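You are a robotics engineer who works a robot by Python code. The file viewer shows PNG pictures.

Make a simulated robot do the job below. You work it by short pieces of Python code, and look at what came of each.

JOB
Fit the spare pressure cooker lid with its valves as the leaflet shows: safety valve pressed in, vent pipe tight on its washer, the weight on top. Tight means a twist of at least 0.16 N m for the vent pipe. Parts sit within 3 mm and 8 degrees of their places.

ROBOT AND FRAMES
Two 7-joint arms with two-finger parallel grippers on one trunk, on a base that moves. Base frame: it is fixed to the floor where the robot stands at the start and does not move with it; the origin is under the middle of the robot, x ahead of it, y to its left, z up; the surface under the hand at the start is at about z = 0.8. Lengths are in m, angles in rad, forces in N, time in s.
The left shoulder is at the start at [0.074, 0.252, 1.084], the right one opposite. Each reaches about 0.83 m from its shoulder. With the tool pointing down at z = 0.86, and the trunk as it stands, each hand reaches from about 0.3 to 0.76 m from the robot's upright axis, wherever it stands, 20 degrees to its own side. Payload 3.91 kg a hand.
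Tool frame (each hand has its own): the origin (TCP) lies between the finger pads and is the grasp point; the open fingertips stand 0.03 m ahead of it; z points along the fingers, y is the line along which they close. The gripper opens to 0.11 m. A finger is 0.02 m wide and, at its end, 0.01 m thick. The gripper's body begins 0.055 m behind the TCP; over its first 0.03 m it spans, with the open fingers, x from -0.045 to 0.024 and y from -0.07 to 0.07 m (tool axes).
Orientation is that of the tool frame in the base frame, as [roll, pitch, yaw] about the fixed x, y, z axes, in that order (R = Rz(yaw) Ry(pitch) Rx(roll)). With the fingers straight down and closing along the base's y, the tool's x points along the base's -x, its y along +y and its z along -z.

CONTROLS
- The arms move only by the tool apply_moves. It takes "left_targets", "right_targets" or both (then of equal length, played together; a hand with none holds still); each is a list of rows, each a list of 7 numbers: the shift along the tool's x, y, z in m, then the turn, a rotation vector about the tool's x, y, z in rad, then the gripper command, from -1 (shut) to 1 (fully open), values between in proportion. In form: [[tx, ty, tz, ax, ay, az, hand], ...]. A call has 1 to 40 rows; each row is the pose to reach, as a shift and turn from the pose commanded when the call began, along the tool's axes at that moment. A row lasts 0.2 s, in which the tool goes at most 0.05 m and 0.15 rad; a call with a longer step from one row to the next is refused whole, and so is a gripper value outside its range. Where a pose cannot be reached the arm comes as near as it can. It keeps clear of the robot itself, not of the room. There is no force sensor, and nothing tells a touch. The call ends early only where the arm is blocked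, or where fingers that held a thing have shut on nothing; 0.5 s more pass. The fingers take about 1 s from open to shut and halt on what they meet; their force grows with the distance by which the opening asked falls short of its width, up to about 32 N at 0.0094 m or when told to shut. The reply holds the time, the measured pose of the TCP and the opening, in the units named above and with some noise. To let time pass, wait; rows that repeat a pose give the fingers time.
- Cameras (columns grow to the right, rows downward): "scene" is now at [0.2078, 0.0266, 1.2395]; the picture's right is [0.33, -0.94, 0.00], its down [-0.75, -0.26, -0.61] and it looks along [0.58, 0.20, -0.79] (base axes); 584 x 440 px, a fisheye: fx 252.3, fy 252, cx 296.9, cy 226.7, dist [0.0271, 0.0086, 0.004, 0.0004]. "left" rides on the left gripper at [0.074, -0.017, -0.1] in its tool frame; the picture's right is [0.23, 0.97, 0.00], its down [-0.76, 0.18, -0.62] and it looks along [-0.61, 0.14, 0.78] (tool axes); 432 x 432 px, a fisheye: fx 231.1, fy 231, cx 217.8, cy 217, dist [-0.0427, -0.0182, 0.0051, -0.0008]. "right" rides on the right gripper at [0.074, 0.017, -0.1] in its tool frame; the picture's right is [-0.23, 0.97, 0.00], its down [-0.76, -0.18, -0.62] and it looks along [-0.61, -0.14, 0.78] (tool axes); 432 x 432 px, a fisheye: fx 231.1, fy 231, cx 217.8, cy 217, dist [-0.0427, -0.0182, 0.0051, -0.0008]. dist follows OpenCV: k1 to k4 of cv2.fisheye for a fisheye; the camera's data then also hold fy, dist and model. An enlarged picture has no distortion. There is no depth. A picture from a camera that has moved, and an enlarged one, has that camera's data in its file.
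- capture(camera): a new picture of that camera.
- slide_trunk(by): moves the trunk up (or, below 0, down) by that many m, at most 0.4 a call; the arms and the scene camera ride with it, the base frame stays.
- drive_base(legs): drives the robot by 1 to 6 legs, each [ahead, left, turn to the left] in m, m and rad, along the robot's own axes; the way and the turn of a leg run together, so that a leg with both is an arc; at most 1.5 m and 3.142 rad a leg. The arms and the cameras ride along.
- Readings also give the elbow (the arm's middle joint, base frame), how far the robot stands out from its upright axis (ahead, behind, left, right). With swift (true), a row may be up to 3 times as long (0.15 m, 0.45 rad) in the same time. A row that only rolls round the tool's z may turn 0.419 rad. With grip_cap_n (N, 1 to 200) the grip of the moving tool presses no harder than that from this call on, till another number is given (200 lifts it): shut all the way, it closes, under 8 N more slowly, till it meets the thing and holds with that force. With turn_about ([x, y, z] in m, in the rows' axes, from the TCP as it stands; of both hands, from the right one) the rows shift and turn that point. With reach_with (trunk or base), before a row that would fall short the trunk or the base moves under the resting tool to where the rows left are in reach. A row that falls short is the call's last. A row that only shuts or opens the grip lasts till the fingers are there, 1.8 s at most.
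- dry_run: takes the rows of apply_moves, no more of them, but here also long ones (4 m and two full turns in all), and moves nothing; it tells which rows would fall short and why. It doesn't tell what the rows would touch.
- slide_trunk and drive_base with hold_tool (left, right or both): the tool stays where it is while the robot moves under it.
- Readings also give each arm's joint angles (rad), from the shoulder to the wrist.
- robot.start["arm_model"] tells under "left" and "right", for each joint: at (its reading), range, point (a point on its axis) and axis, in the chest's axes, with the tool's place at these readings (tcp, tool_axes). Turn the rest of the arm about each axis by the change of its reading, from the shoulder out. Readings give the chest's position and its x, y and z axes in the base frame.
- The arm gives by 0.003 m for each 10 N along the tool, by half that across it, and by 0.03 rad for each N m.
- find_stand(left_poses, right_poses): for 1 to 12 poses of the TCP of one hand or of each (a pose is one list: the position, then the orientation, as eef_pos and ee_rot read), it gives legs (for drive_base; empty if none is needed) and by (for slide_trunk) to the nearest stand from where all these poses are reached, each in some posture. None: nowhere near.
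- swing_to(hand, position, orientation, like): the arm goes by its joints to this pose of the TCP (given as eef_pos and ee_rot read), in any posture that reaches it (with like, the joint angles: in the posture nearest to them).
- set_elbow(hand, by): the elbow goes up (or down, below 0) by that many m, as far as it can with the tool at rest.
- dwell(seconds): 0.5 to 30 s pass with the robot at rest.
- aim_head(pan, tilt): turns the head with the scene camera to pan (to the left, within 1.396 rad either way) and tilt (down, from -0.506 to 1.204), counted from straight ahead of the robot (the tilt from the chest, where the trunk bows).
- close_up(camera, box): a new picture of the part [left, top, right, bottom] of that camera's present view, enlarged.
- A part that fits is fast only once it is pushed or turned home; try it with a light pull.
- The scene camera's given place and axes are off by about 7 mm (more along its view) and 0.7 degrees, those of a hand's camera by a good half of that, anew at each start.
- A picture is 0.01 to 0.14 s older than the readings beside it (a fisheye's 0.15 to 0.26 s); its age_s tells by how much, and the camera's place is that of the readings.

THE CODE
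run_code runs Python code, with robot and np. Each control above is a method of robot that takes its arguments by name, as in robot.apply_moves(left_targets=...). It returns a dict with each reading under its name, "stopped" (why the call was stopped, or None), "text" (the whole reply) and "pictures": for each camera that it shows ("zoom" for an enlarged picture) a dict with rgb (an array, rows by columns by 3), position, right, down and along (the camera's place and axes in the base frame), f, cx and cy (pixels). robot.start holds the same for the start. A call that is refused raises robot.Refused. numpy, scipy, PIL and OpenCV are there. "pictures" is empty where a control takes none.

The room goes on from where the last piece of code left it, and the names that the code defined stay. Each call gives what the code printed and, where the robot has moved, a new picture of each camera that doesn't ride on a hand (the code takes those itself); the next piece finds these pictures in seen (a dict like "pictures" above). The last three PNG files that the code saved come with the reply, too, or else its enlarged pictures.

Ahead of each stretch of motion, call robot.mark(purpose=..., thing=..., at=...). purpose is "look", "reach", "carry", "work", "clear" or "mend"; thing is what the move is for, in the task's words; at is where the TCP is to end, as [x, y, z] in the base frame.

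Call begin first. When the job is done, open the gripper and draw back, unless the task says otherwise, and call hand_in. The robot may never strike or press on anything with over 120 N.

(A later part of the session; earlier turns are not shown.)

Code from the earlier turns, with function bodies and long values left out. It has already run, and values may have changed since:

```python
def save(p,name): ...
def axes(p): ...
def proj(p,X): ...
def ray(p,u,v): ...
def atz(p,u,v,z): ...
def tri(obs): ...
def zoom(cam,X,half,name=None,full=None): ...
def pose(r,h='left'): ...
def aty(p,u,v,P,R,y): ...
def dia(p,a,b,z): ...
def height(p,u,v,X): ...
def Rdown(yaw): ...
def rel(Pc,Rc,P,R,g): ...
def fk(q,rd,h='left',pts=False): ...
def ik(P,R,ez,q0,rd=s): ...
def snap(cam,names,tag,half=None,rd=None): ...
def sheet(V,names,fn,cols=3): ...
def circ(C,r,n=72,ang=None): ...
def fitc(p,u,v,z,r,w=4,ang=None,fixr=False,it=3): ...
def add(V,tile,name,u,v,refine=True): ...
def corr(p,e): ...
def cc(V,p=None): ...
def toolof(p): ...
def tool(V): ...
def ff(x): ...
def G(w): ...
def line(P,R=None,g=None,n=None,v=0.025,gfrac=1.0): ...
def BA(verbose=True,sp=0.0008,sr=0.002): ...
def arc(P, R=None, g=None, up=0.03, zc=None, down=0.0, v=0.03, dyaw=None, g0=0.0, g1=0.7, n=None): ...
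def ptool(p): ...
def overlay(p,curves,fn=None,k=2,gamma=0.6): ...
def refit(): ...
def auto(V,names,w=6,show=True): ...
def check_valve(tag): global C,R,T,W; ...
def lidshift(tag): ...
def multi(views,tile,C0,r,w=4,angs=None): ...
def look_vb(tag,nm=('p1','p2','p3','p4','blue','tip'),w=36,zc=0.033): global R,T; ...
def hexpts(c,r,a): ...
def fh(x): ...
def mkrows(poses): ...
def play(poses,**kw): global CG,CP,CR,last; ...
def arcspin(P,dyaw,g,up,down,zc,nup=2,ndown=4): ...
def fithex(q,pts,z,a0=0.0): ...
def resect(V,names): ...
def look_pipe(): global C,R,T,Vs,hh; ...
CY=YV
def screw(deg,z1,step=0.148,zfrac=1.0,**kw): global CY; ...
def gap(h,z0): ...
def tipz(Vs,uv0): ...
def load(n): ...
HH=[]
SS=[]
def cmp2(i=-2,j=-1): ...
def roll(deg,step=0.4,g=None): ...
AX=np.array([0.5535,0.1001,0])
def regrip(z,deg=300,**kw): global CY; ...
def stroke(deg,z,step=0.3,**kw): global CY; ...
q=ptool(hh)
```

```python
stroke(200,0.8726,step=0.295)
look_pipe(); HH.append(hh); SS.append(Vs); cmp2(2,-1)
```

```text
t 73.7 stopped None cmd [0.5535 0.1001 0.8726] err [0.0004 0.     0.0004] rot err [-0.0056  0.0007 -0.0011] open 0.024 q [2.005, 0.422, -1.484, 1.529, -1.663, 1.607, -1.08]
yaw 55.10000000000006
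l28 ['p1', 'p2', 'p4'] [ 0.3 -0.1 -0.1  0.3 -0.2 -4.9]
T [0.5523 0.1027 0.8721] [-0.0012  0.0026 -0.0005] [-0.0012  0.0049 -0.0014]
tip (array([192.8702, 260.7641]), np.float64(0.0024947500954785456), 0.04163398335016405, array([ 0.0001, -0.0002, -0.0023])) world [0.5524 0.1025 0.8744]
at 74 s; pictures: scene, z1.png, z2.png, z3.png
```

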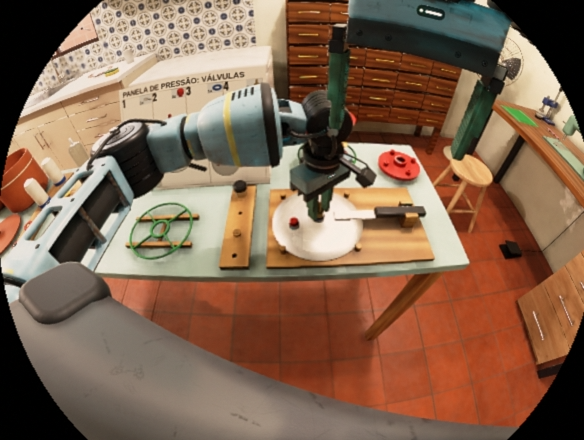

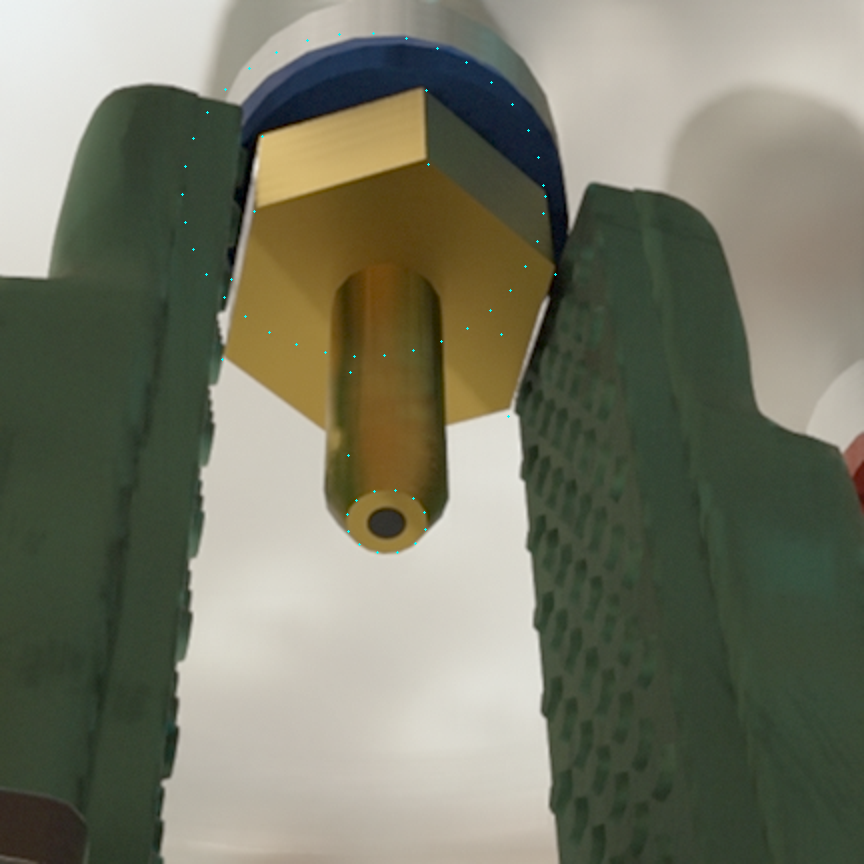

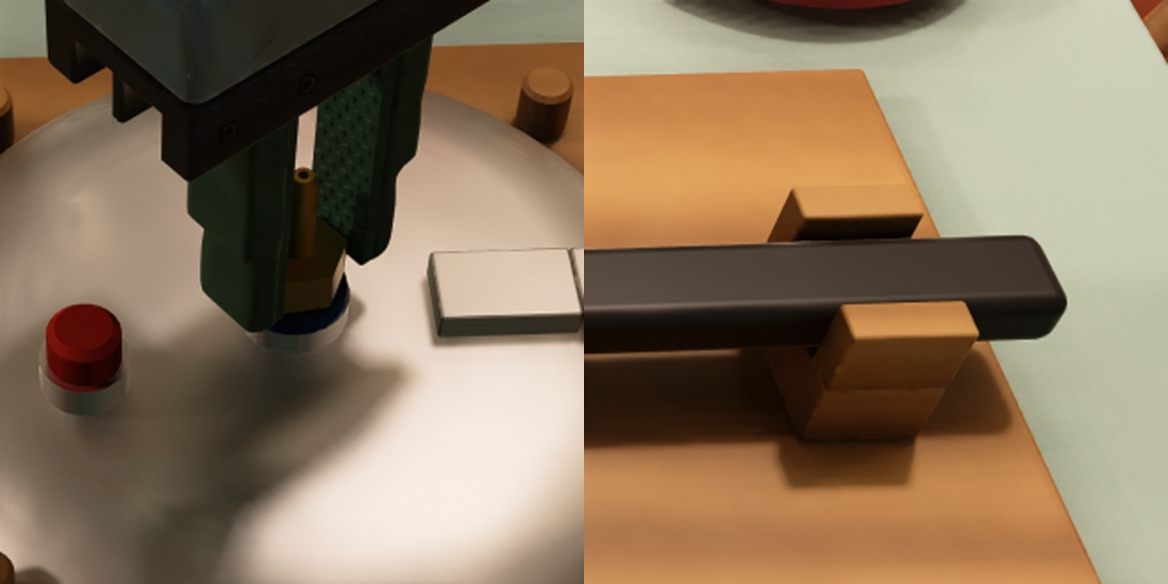

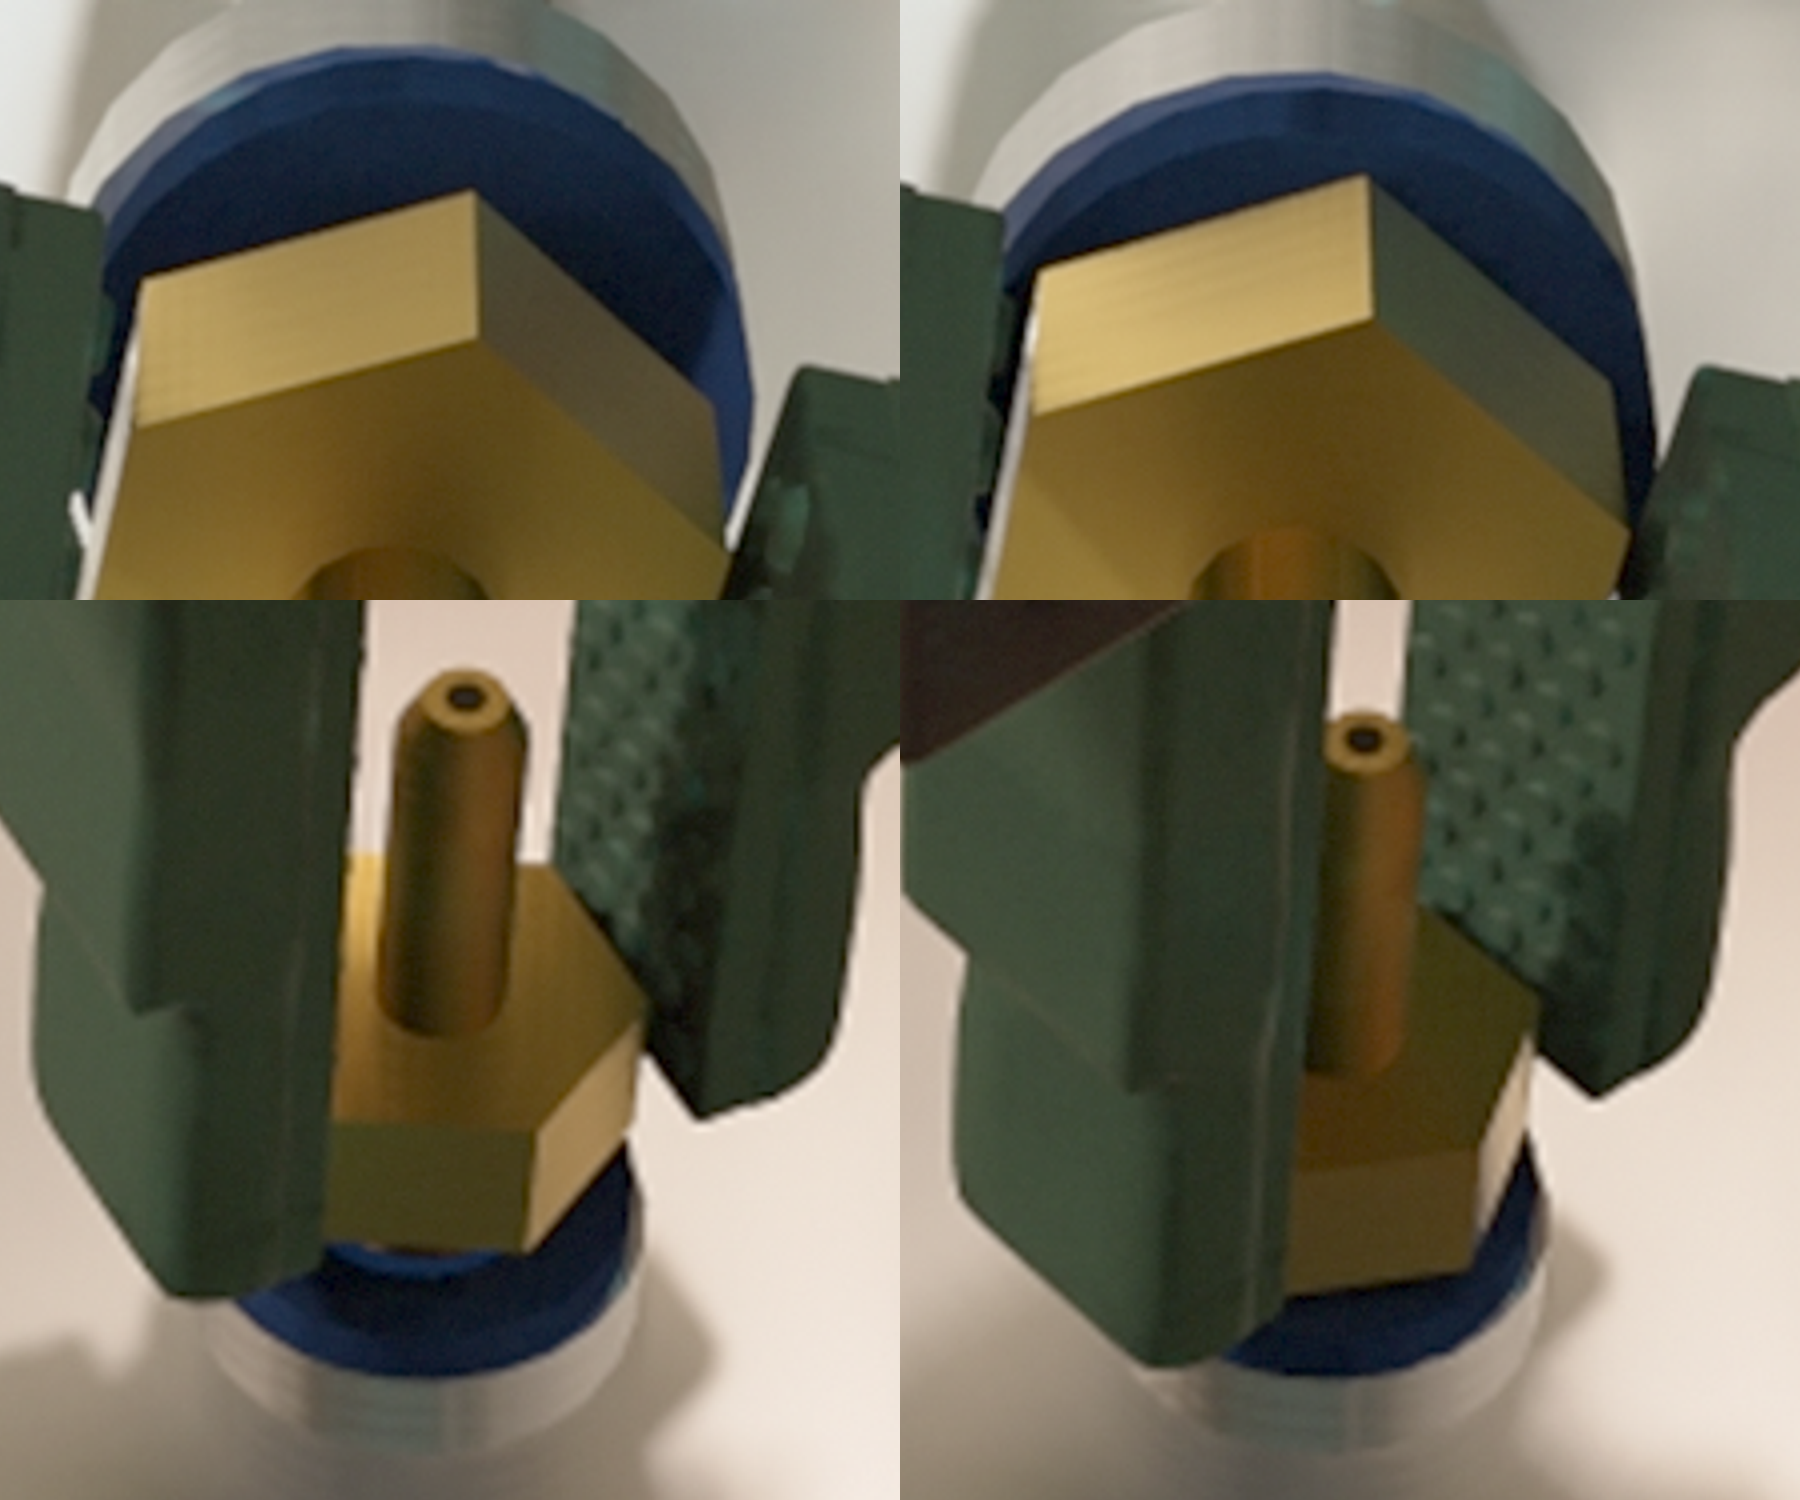

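```python
stroke(100,0.8722,step=0.2)
look_pipe(); HH.append(hh); SS.append(Vs); cmp2(-4,-1)
```

```text
t 76.0 stopped None cmd [0.5535 0.1001 0.8722] err [-0.0001 -0.0008  0.0013] rot err [ 0.0004 -0.0032 -0.0079] open 0.0241 q [2.026, 0.422, -1.513, 1.529, -1.651, 1.59, -2.827]
yaw -44.89999999999994
l29 ['p1'] [0. 0.]
T [0.5541 0.1011 0.8724] [0.0006 0.001  0.0002] [-0.0005 -0.0028 -0.0068]
tip (array([193.1962, 262.2656]), np.float64(0.0024889614341888212), 0.014743678352156054, array([-0.0001, -0.0001, -0.0023])) world [0.5541 0.1009 0.8747]
at 76 s; pictures: scene, z1.png, z2.png, z3.png
```

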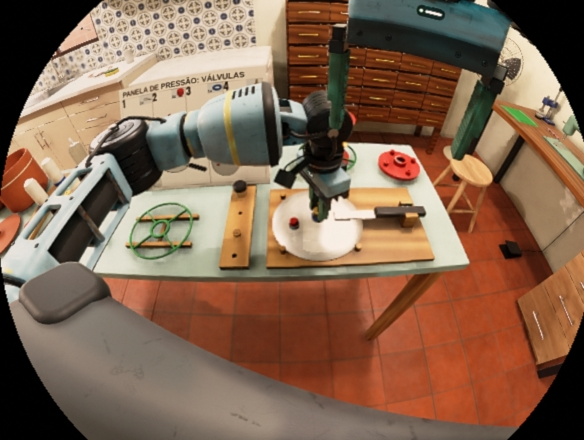

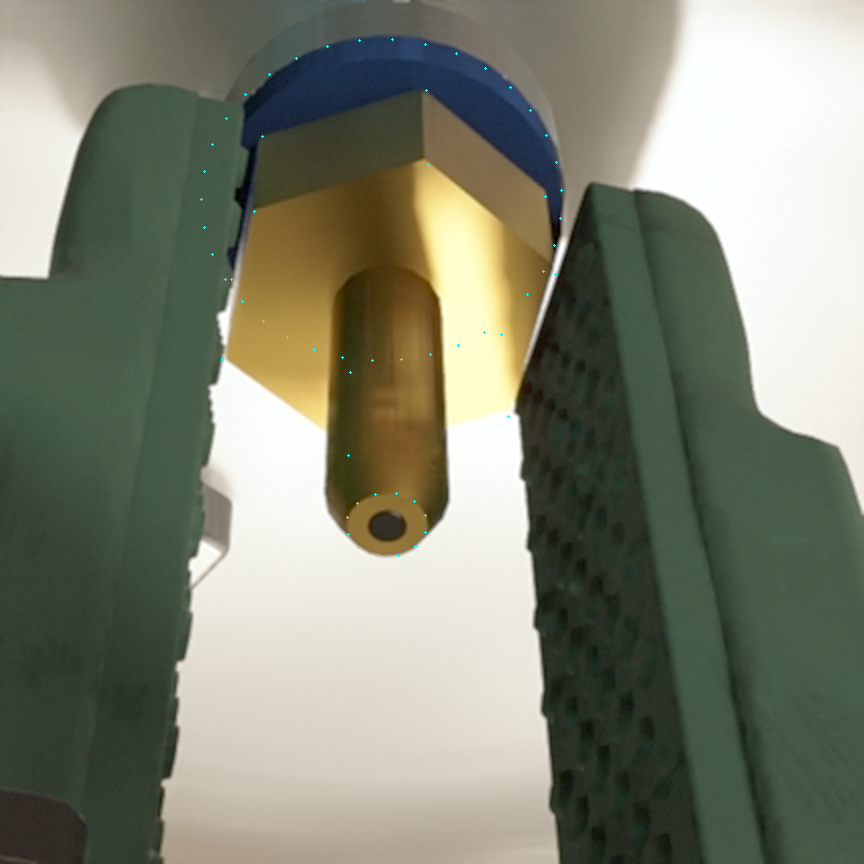

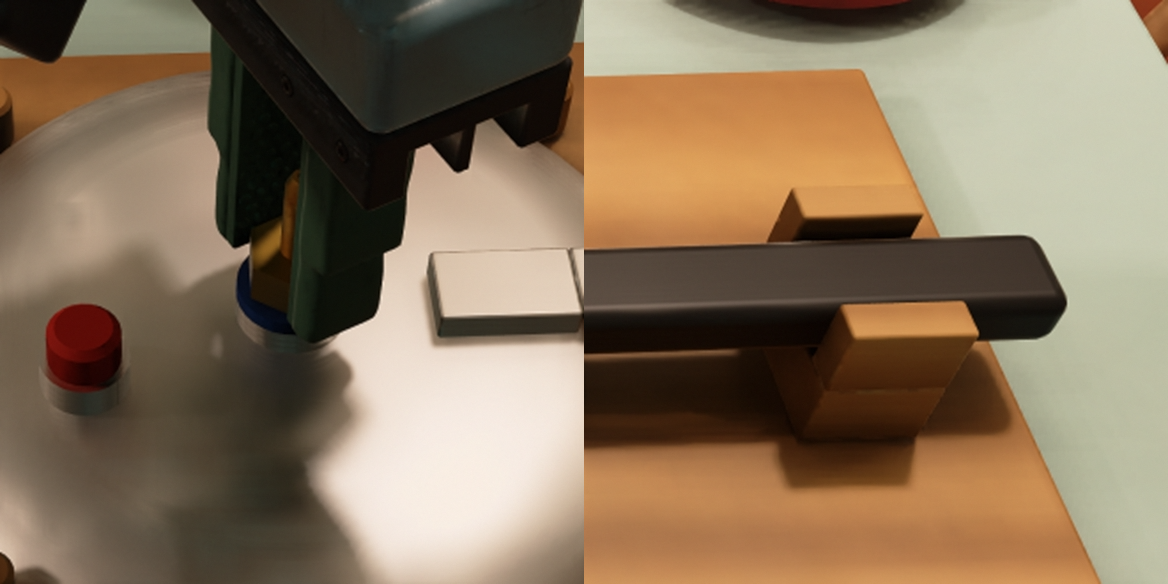

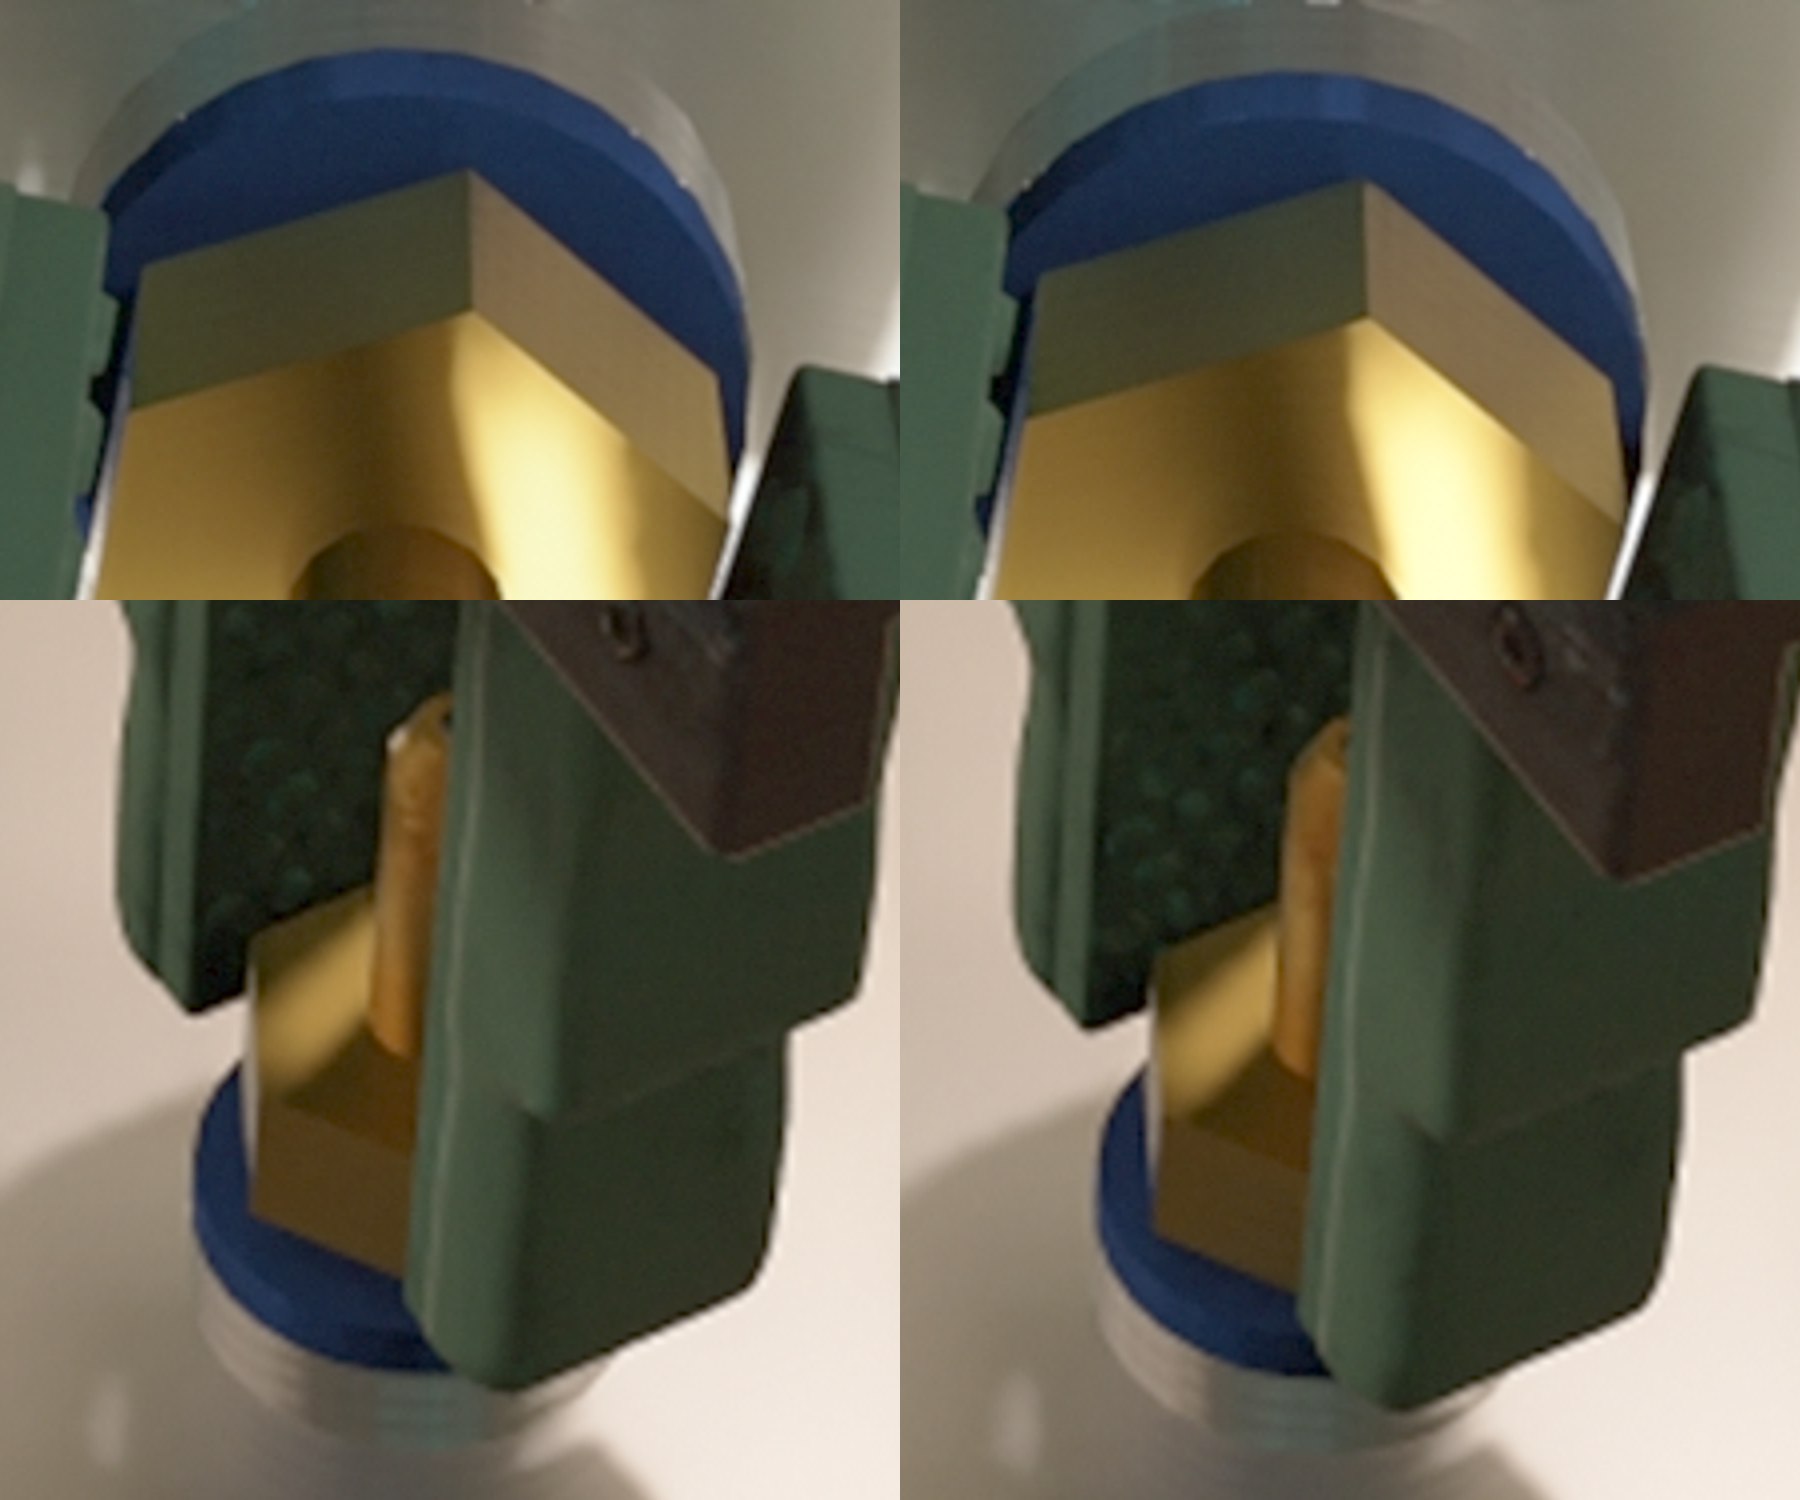

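```python
regrip(0.8722)
look_pipe(); HH.append(hh); SS.append(Vs)
stroke(120,0.8714,step=0.22)
look_pipe(); HH.append(hh); SS.append(Vs); cmp2(-2,-1)
```

```text
t 81.1 stopped None cmd [0.5535 0.1001 0.8722] err [ 0.0006 -0.0003  0.0008] rot err [ 0.004  -0.0005 -0.0027] open 0.0241 q [1.911, 0.405, -1.349, 1.529, -1.765, 1.705, 2.4]
yaw 255.10000000000005
l30 ['p1', 'p3', 'p4'] [ 0.   0.   0.2 -0.1 -0.1 -0. ]
T [0.5531 0.1    0.8726] [-0.0004 -0.0001  0.0004] [ 0.0018 -0.0023 -0.0008]
tip (array([194.076 , 261.7486]), np.float64(0.002502443009794475), 0.23539476054624167, array([-0.    , -0.    , -0.0023])) world [0.5531 0.0999 0.8748]
t 83.7 stopped None cmd [0.5535 0.1001 0.8714] err [-0.0006  0.001   0.0008] rot err [-0.0025  0.0011  0.0007] open 0.0241 q [1.962, 0.417, -1.426, 1.529, -1.709, 1.648, 0.314]
yaw 135.10000000000008
l31 ['p2', 'p4'] [-0.  -0.1 -0.   0. ]
T [0.5532 0.1021 0.8709] [-0.0003  0.002  -0.0005] [ 0.0073 -0.0092  0.0198]
tip (array([194.2194, 262.0898]), np.float64(0.002523984902932119), 0.015589670385915182, array([-0.0001,  0.    , -0.0023])) world [0.5531 0.1022 0.8731]
at 84 s; pictures: scene, z1.png, z2.png, z3.png
```

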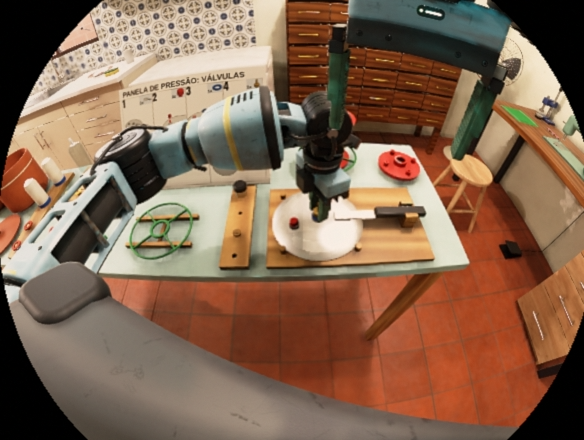

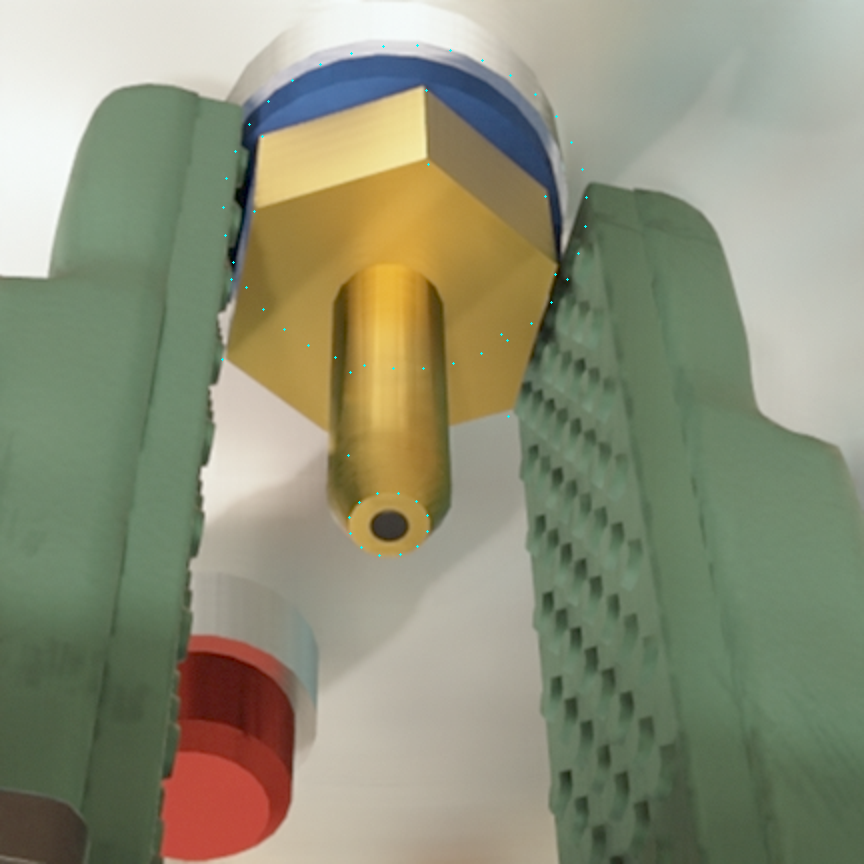

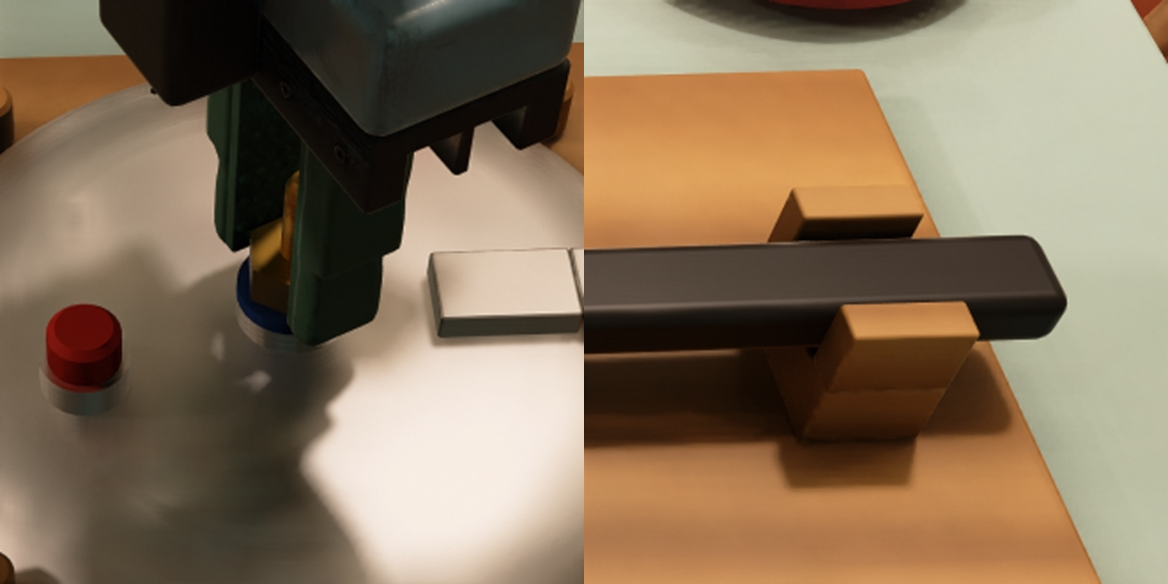

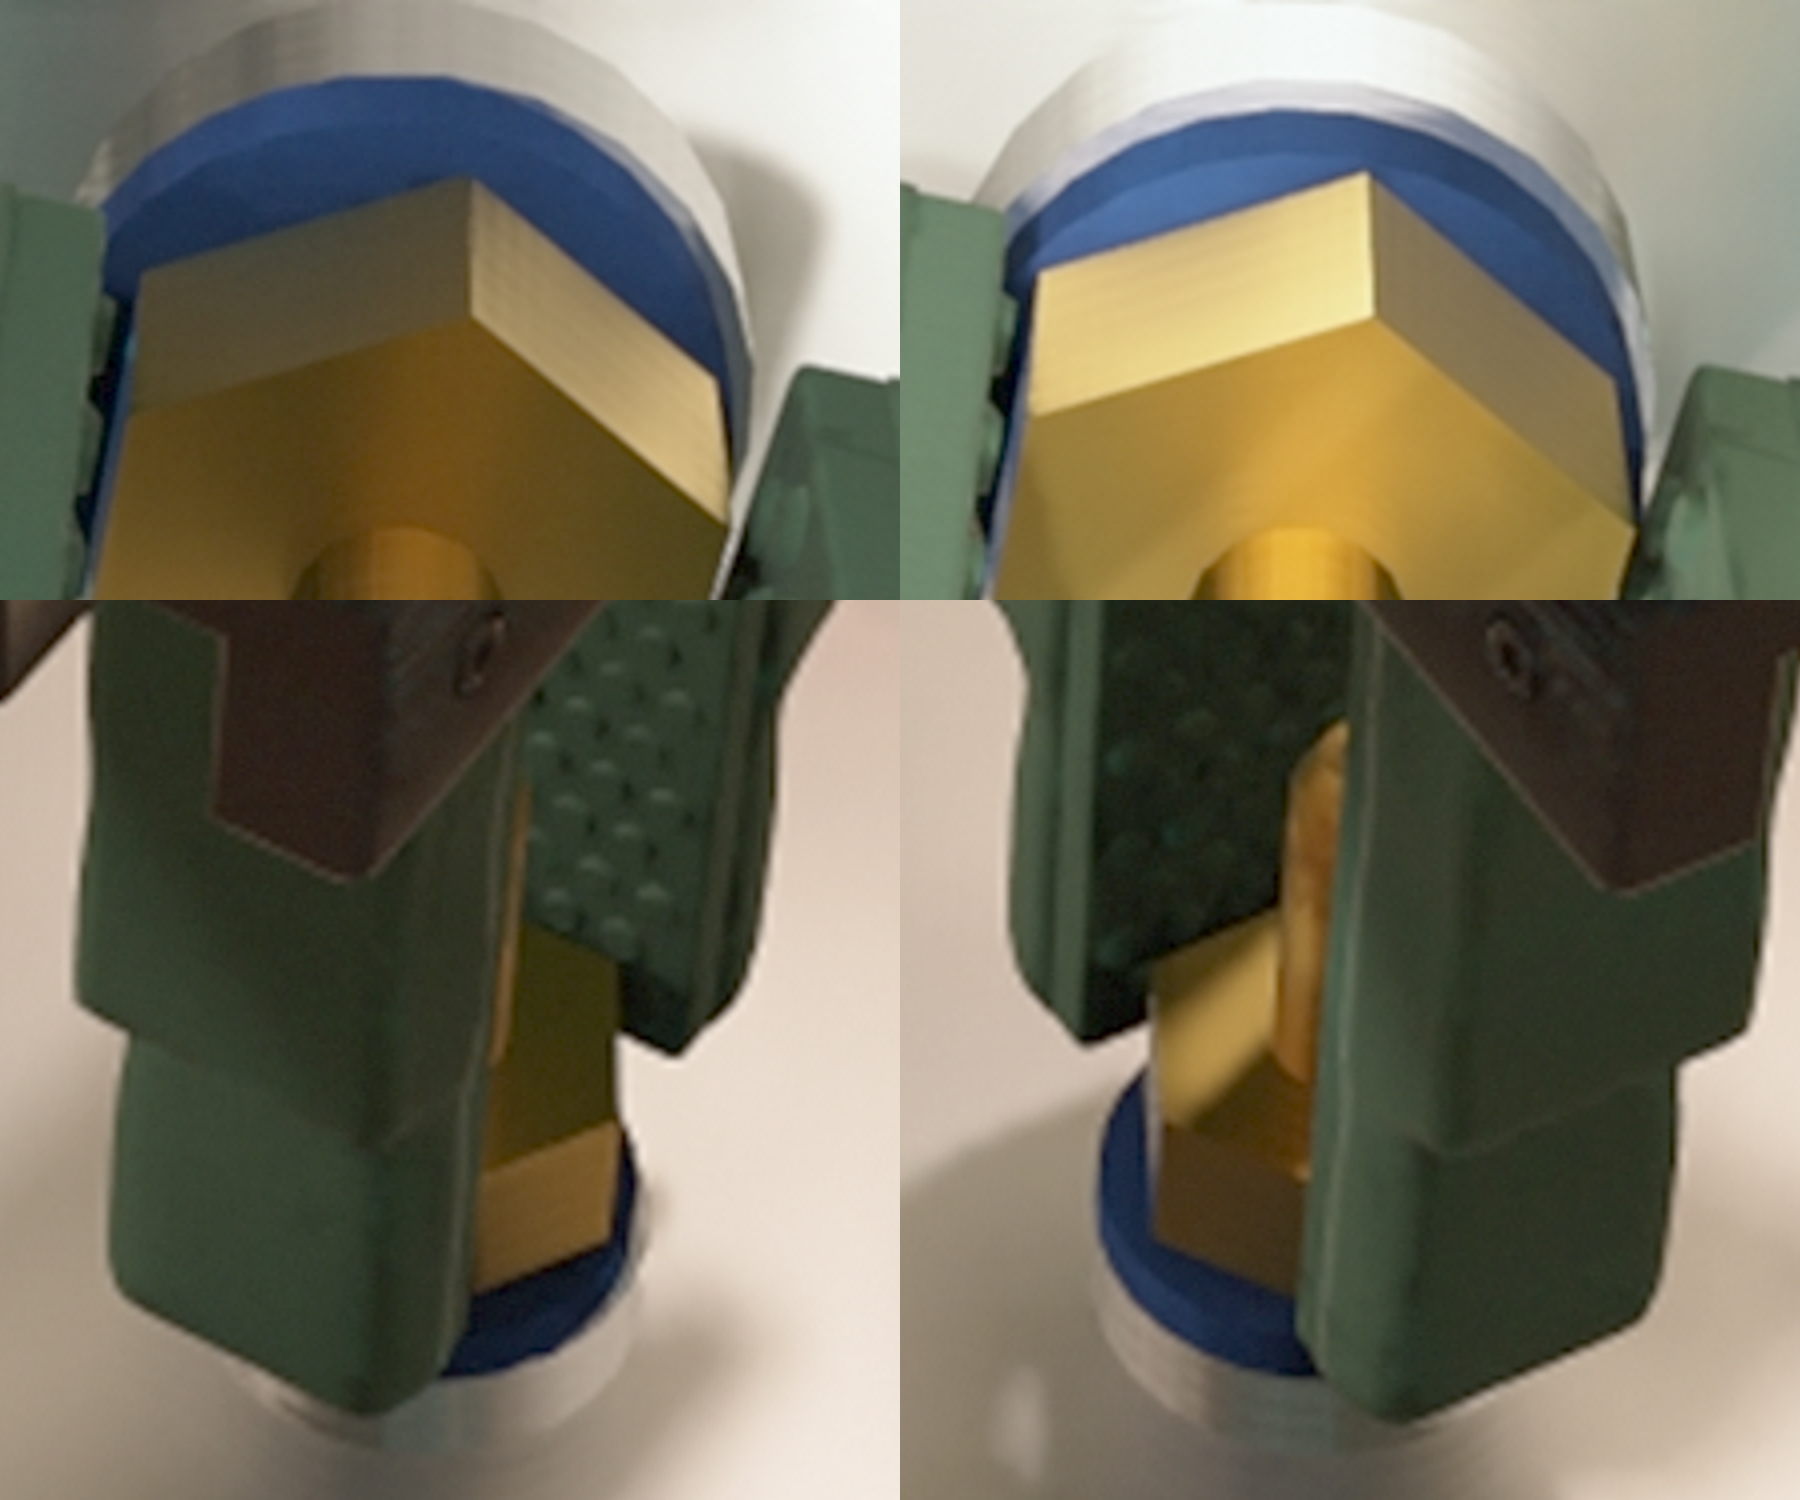

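```python
stroke(45,0.8710,step=0.14)
look_pipe(); HH.append(hh); SS.append(Vs); cmp2(-2,-1)
```

```text
t 85.3 stopped None cmd [0.5535 0.1001 0.871 ] err [-0.0003  0.001   0.001 ] rot err [-0.002   0.0016  0.002 ] open 0.0241 q [1.997, 0.421, -1.473, 1.527, -1.674, 1.616, -0.468]
yaw 90.10000000000007
l32 ['p2', 'p4'] [-0.1 -0.1  0.1 17.5]
T [0.5543 0.101  0.8707] [ 0.0008  0.0009 -0.0003] [-0.0031  0.0019  0.0076]
tip (array([194.2241, 262.0257]), np.float64(0.00252140980373827), 0.005192805902633339, array([-0.0001,  0.    , -0.0023])) world [0.5542 0.1011 0.8729]
at 85 s; pictures: scene, z1.png, z2.png, z3.png
```

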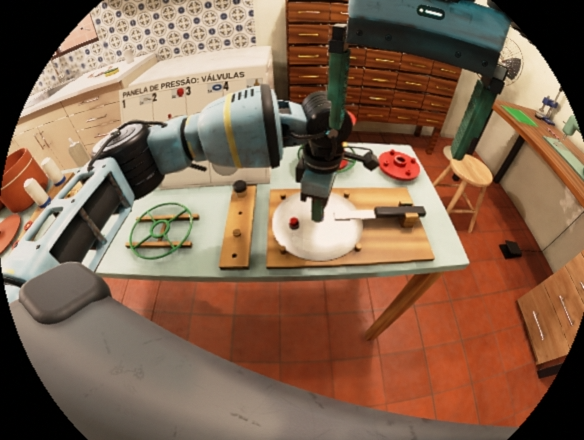

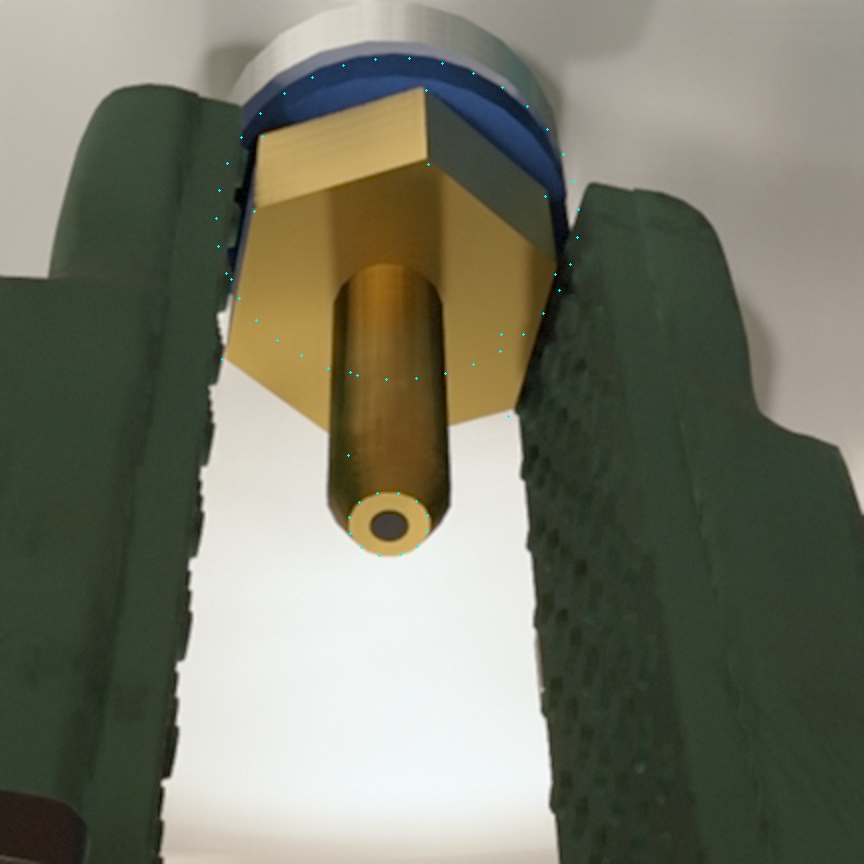

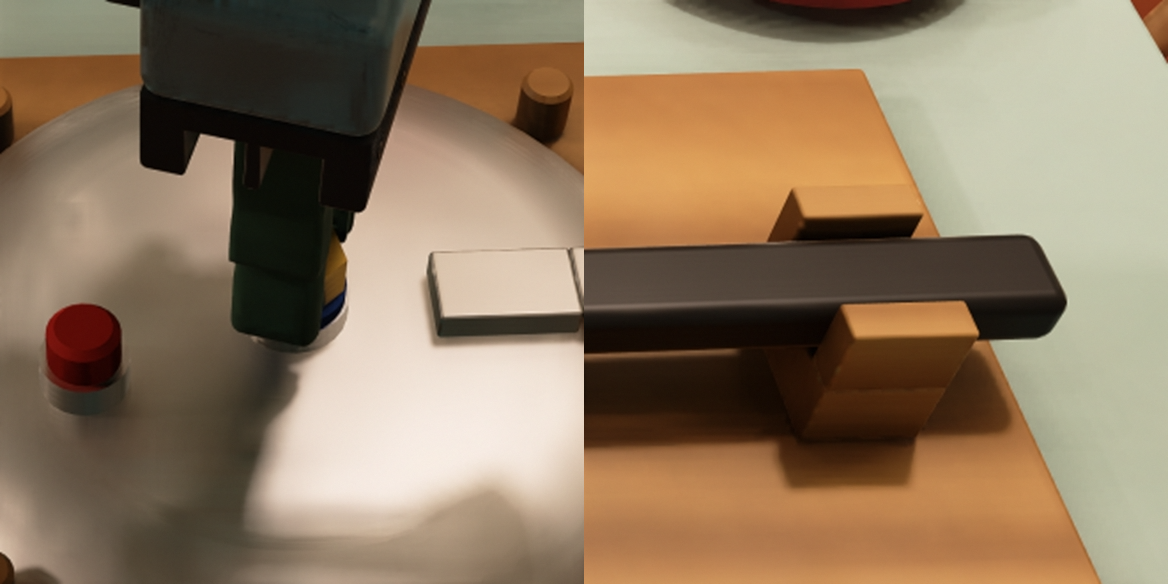

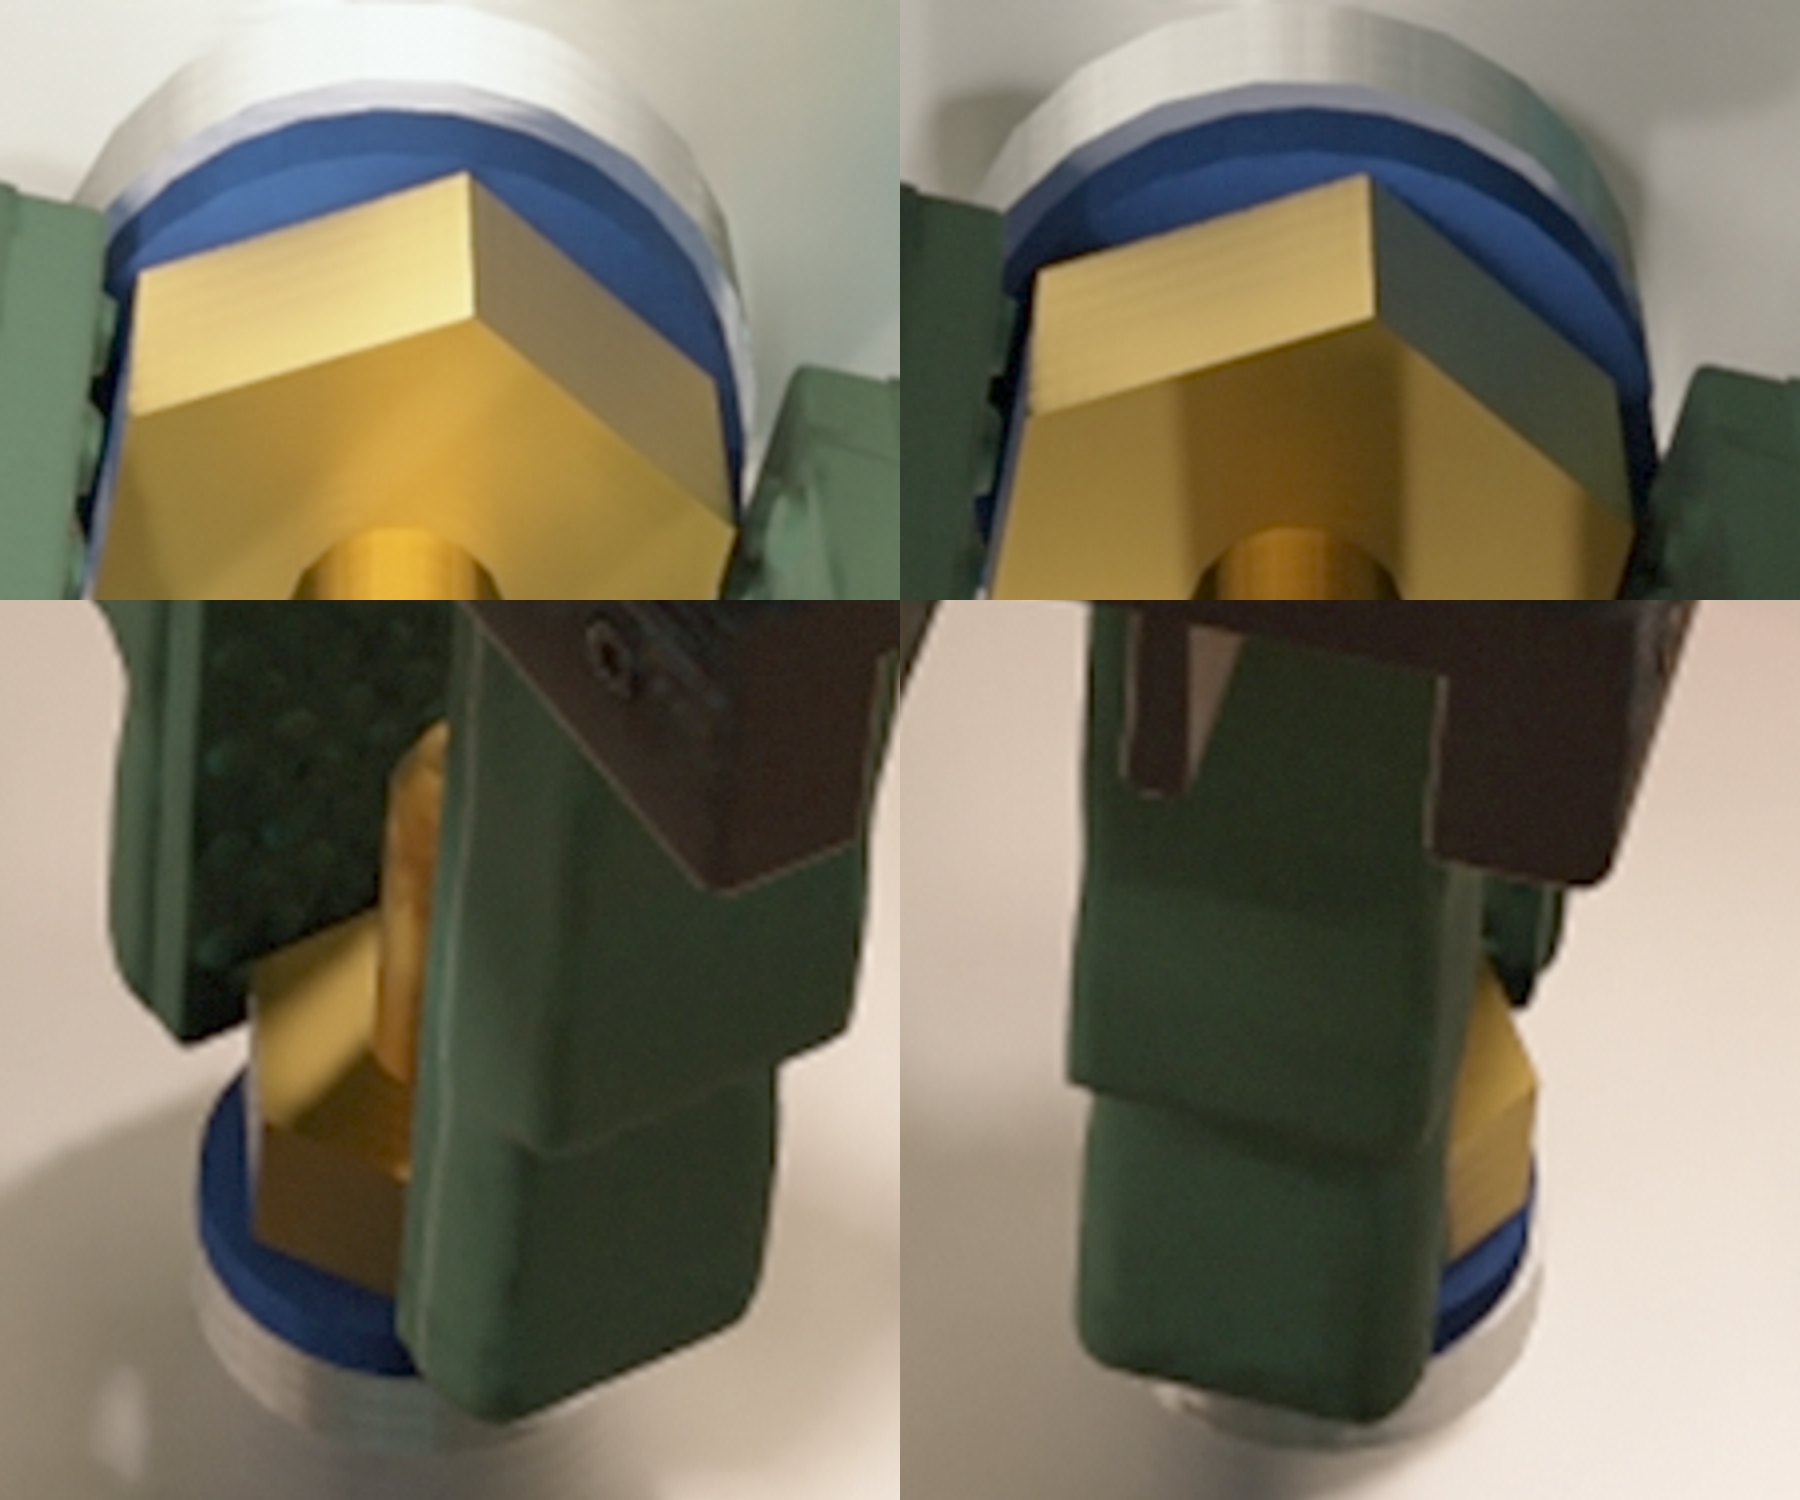

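```python
stroke(50,0.8708,step=0.148)
look_pipe(); HH.append(hh); SS.append(Vs); cmp2(-2,-1)
```

```text
t 87.1 stopped None cmd [0.5535 0.1001 0.8708] err [-0.0002  0.0008  0.001 ] rot err [ 0.0019  0.0003 -0.0013] open 0.0241 q [2.009, 0.419, -1.491, 1.527, -1.665, 1.606, -1.344]
yaw 40.10000000000007
l33 ['p1', 'p2', 'p4'] [-0.4  0.1  0.2 -2.4  0.2  0.3]
T [0.5541 0.1034 0.8713] [0.0006 0.0033 0.0005] [-0.0025 -0.0034 -0.0007]
tip (array([194.0086, 262.2936]), np.float64(0.002508191861625492), 0.01941195673441439, array([-0.0001,  0.    , -0.0023])) world [0.5541 0.1035 0.8735]
at 87 s; pictures: scene, z1.png, z2.png, z3.png
```

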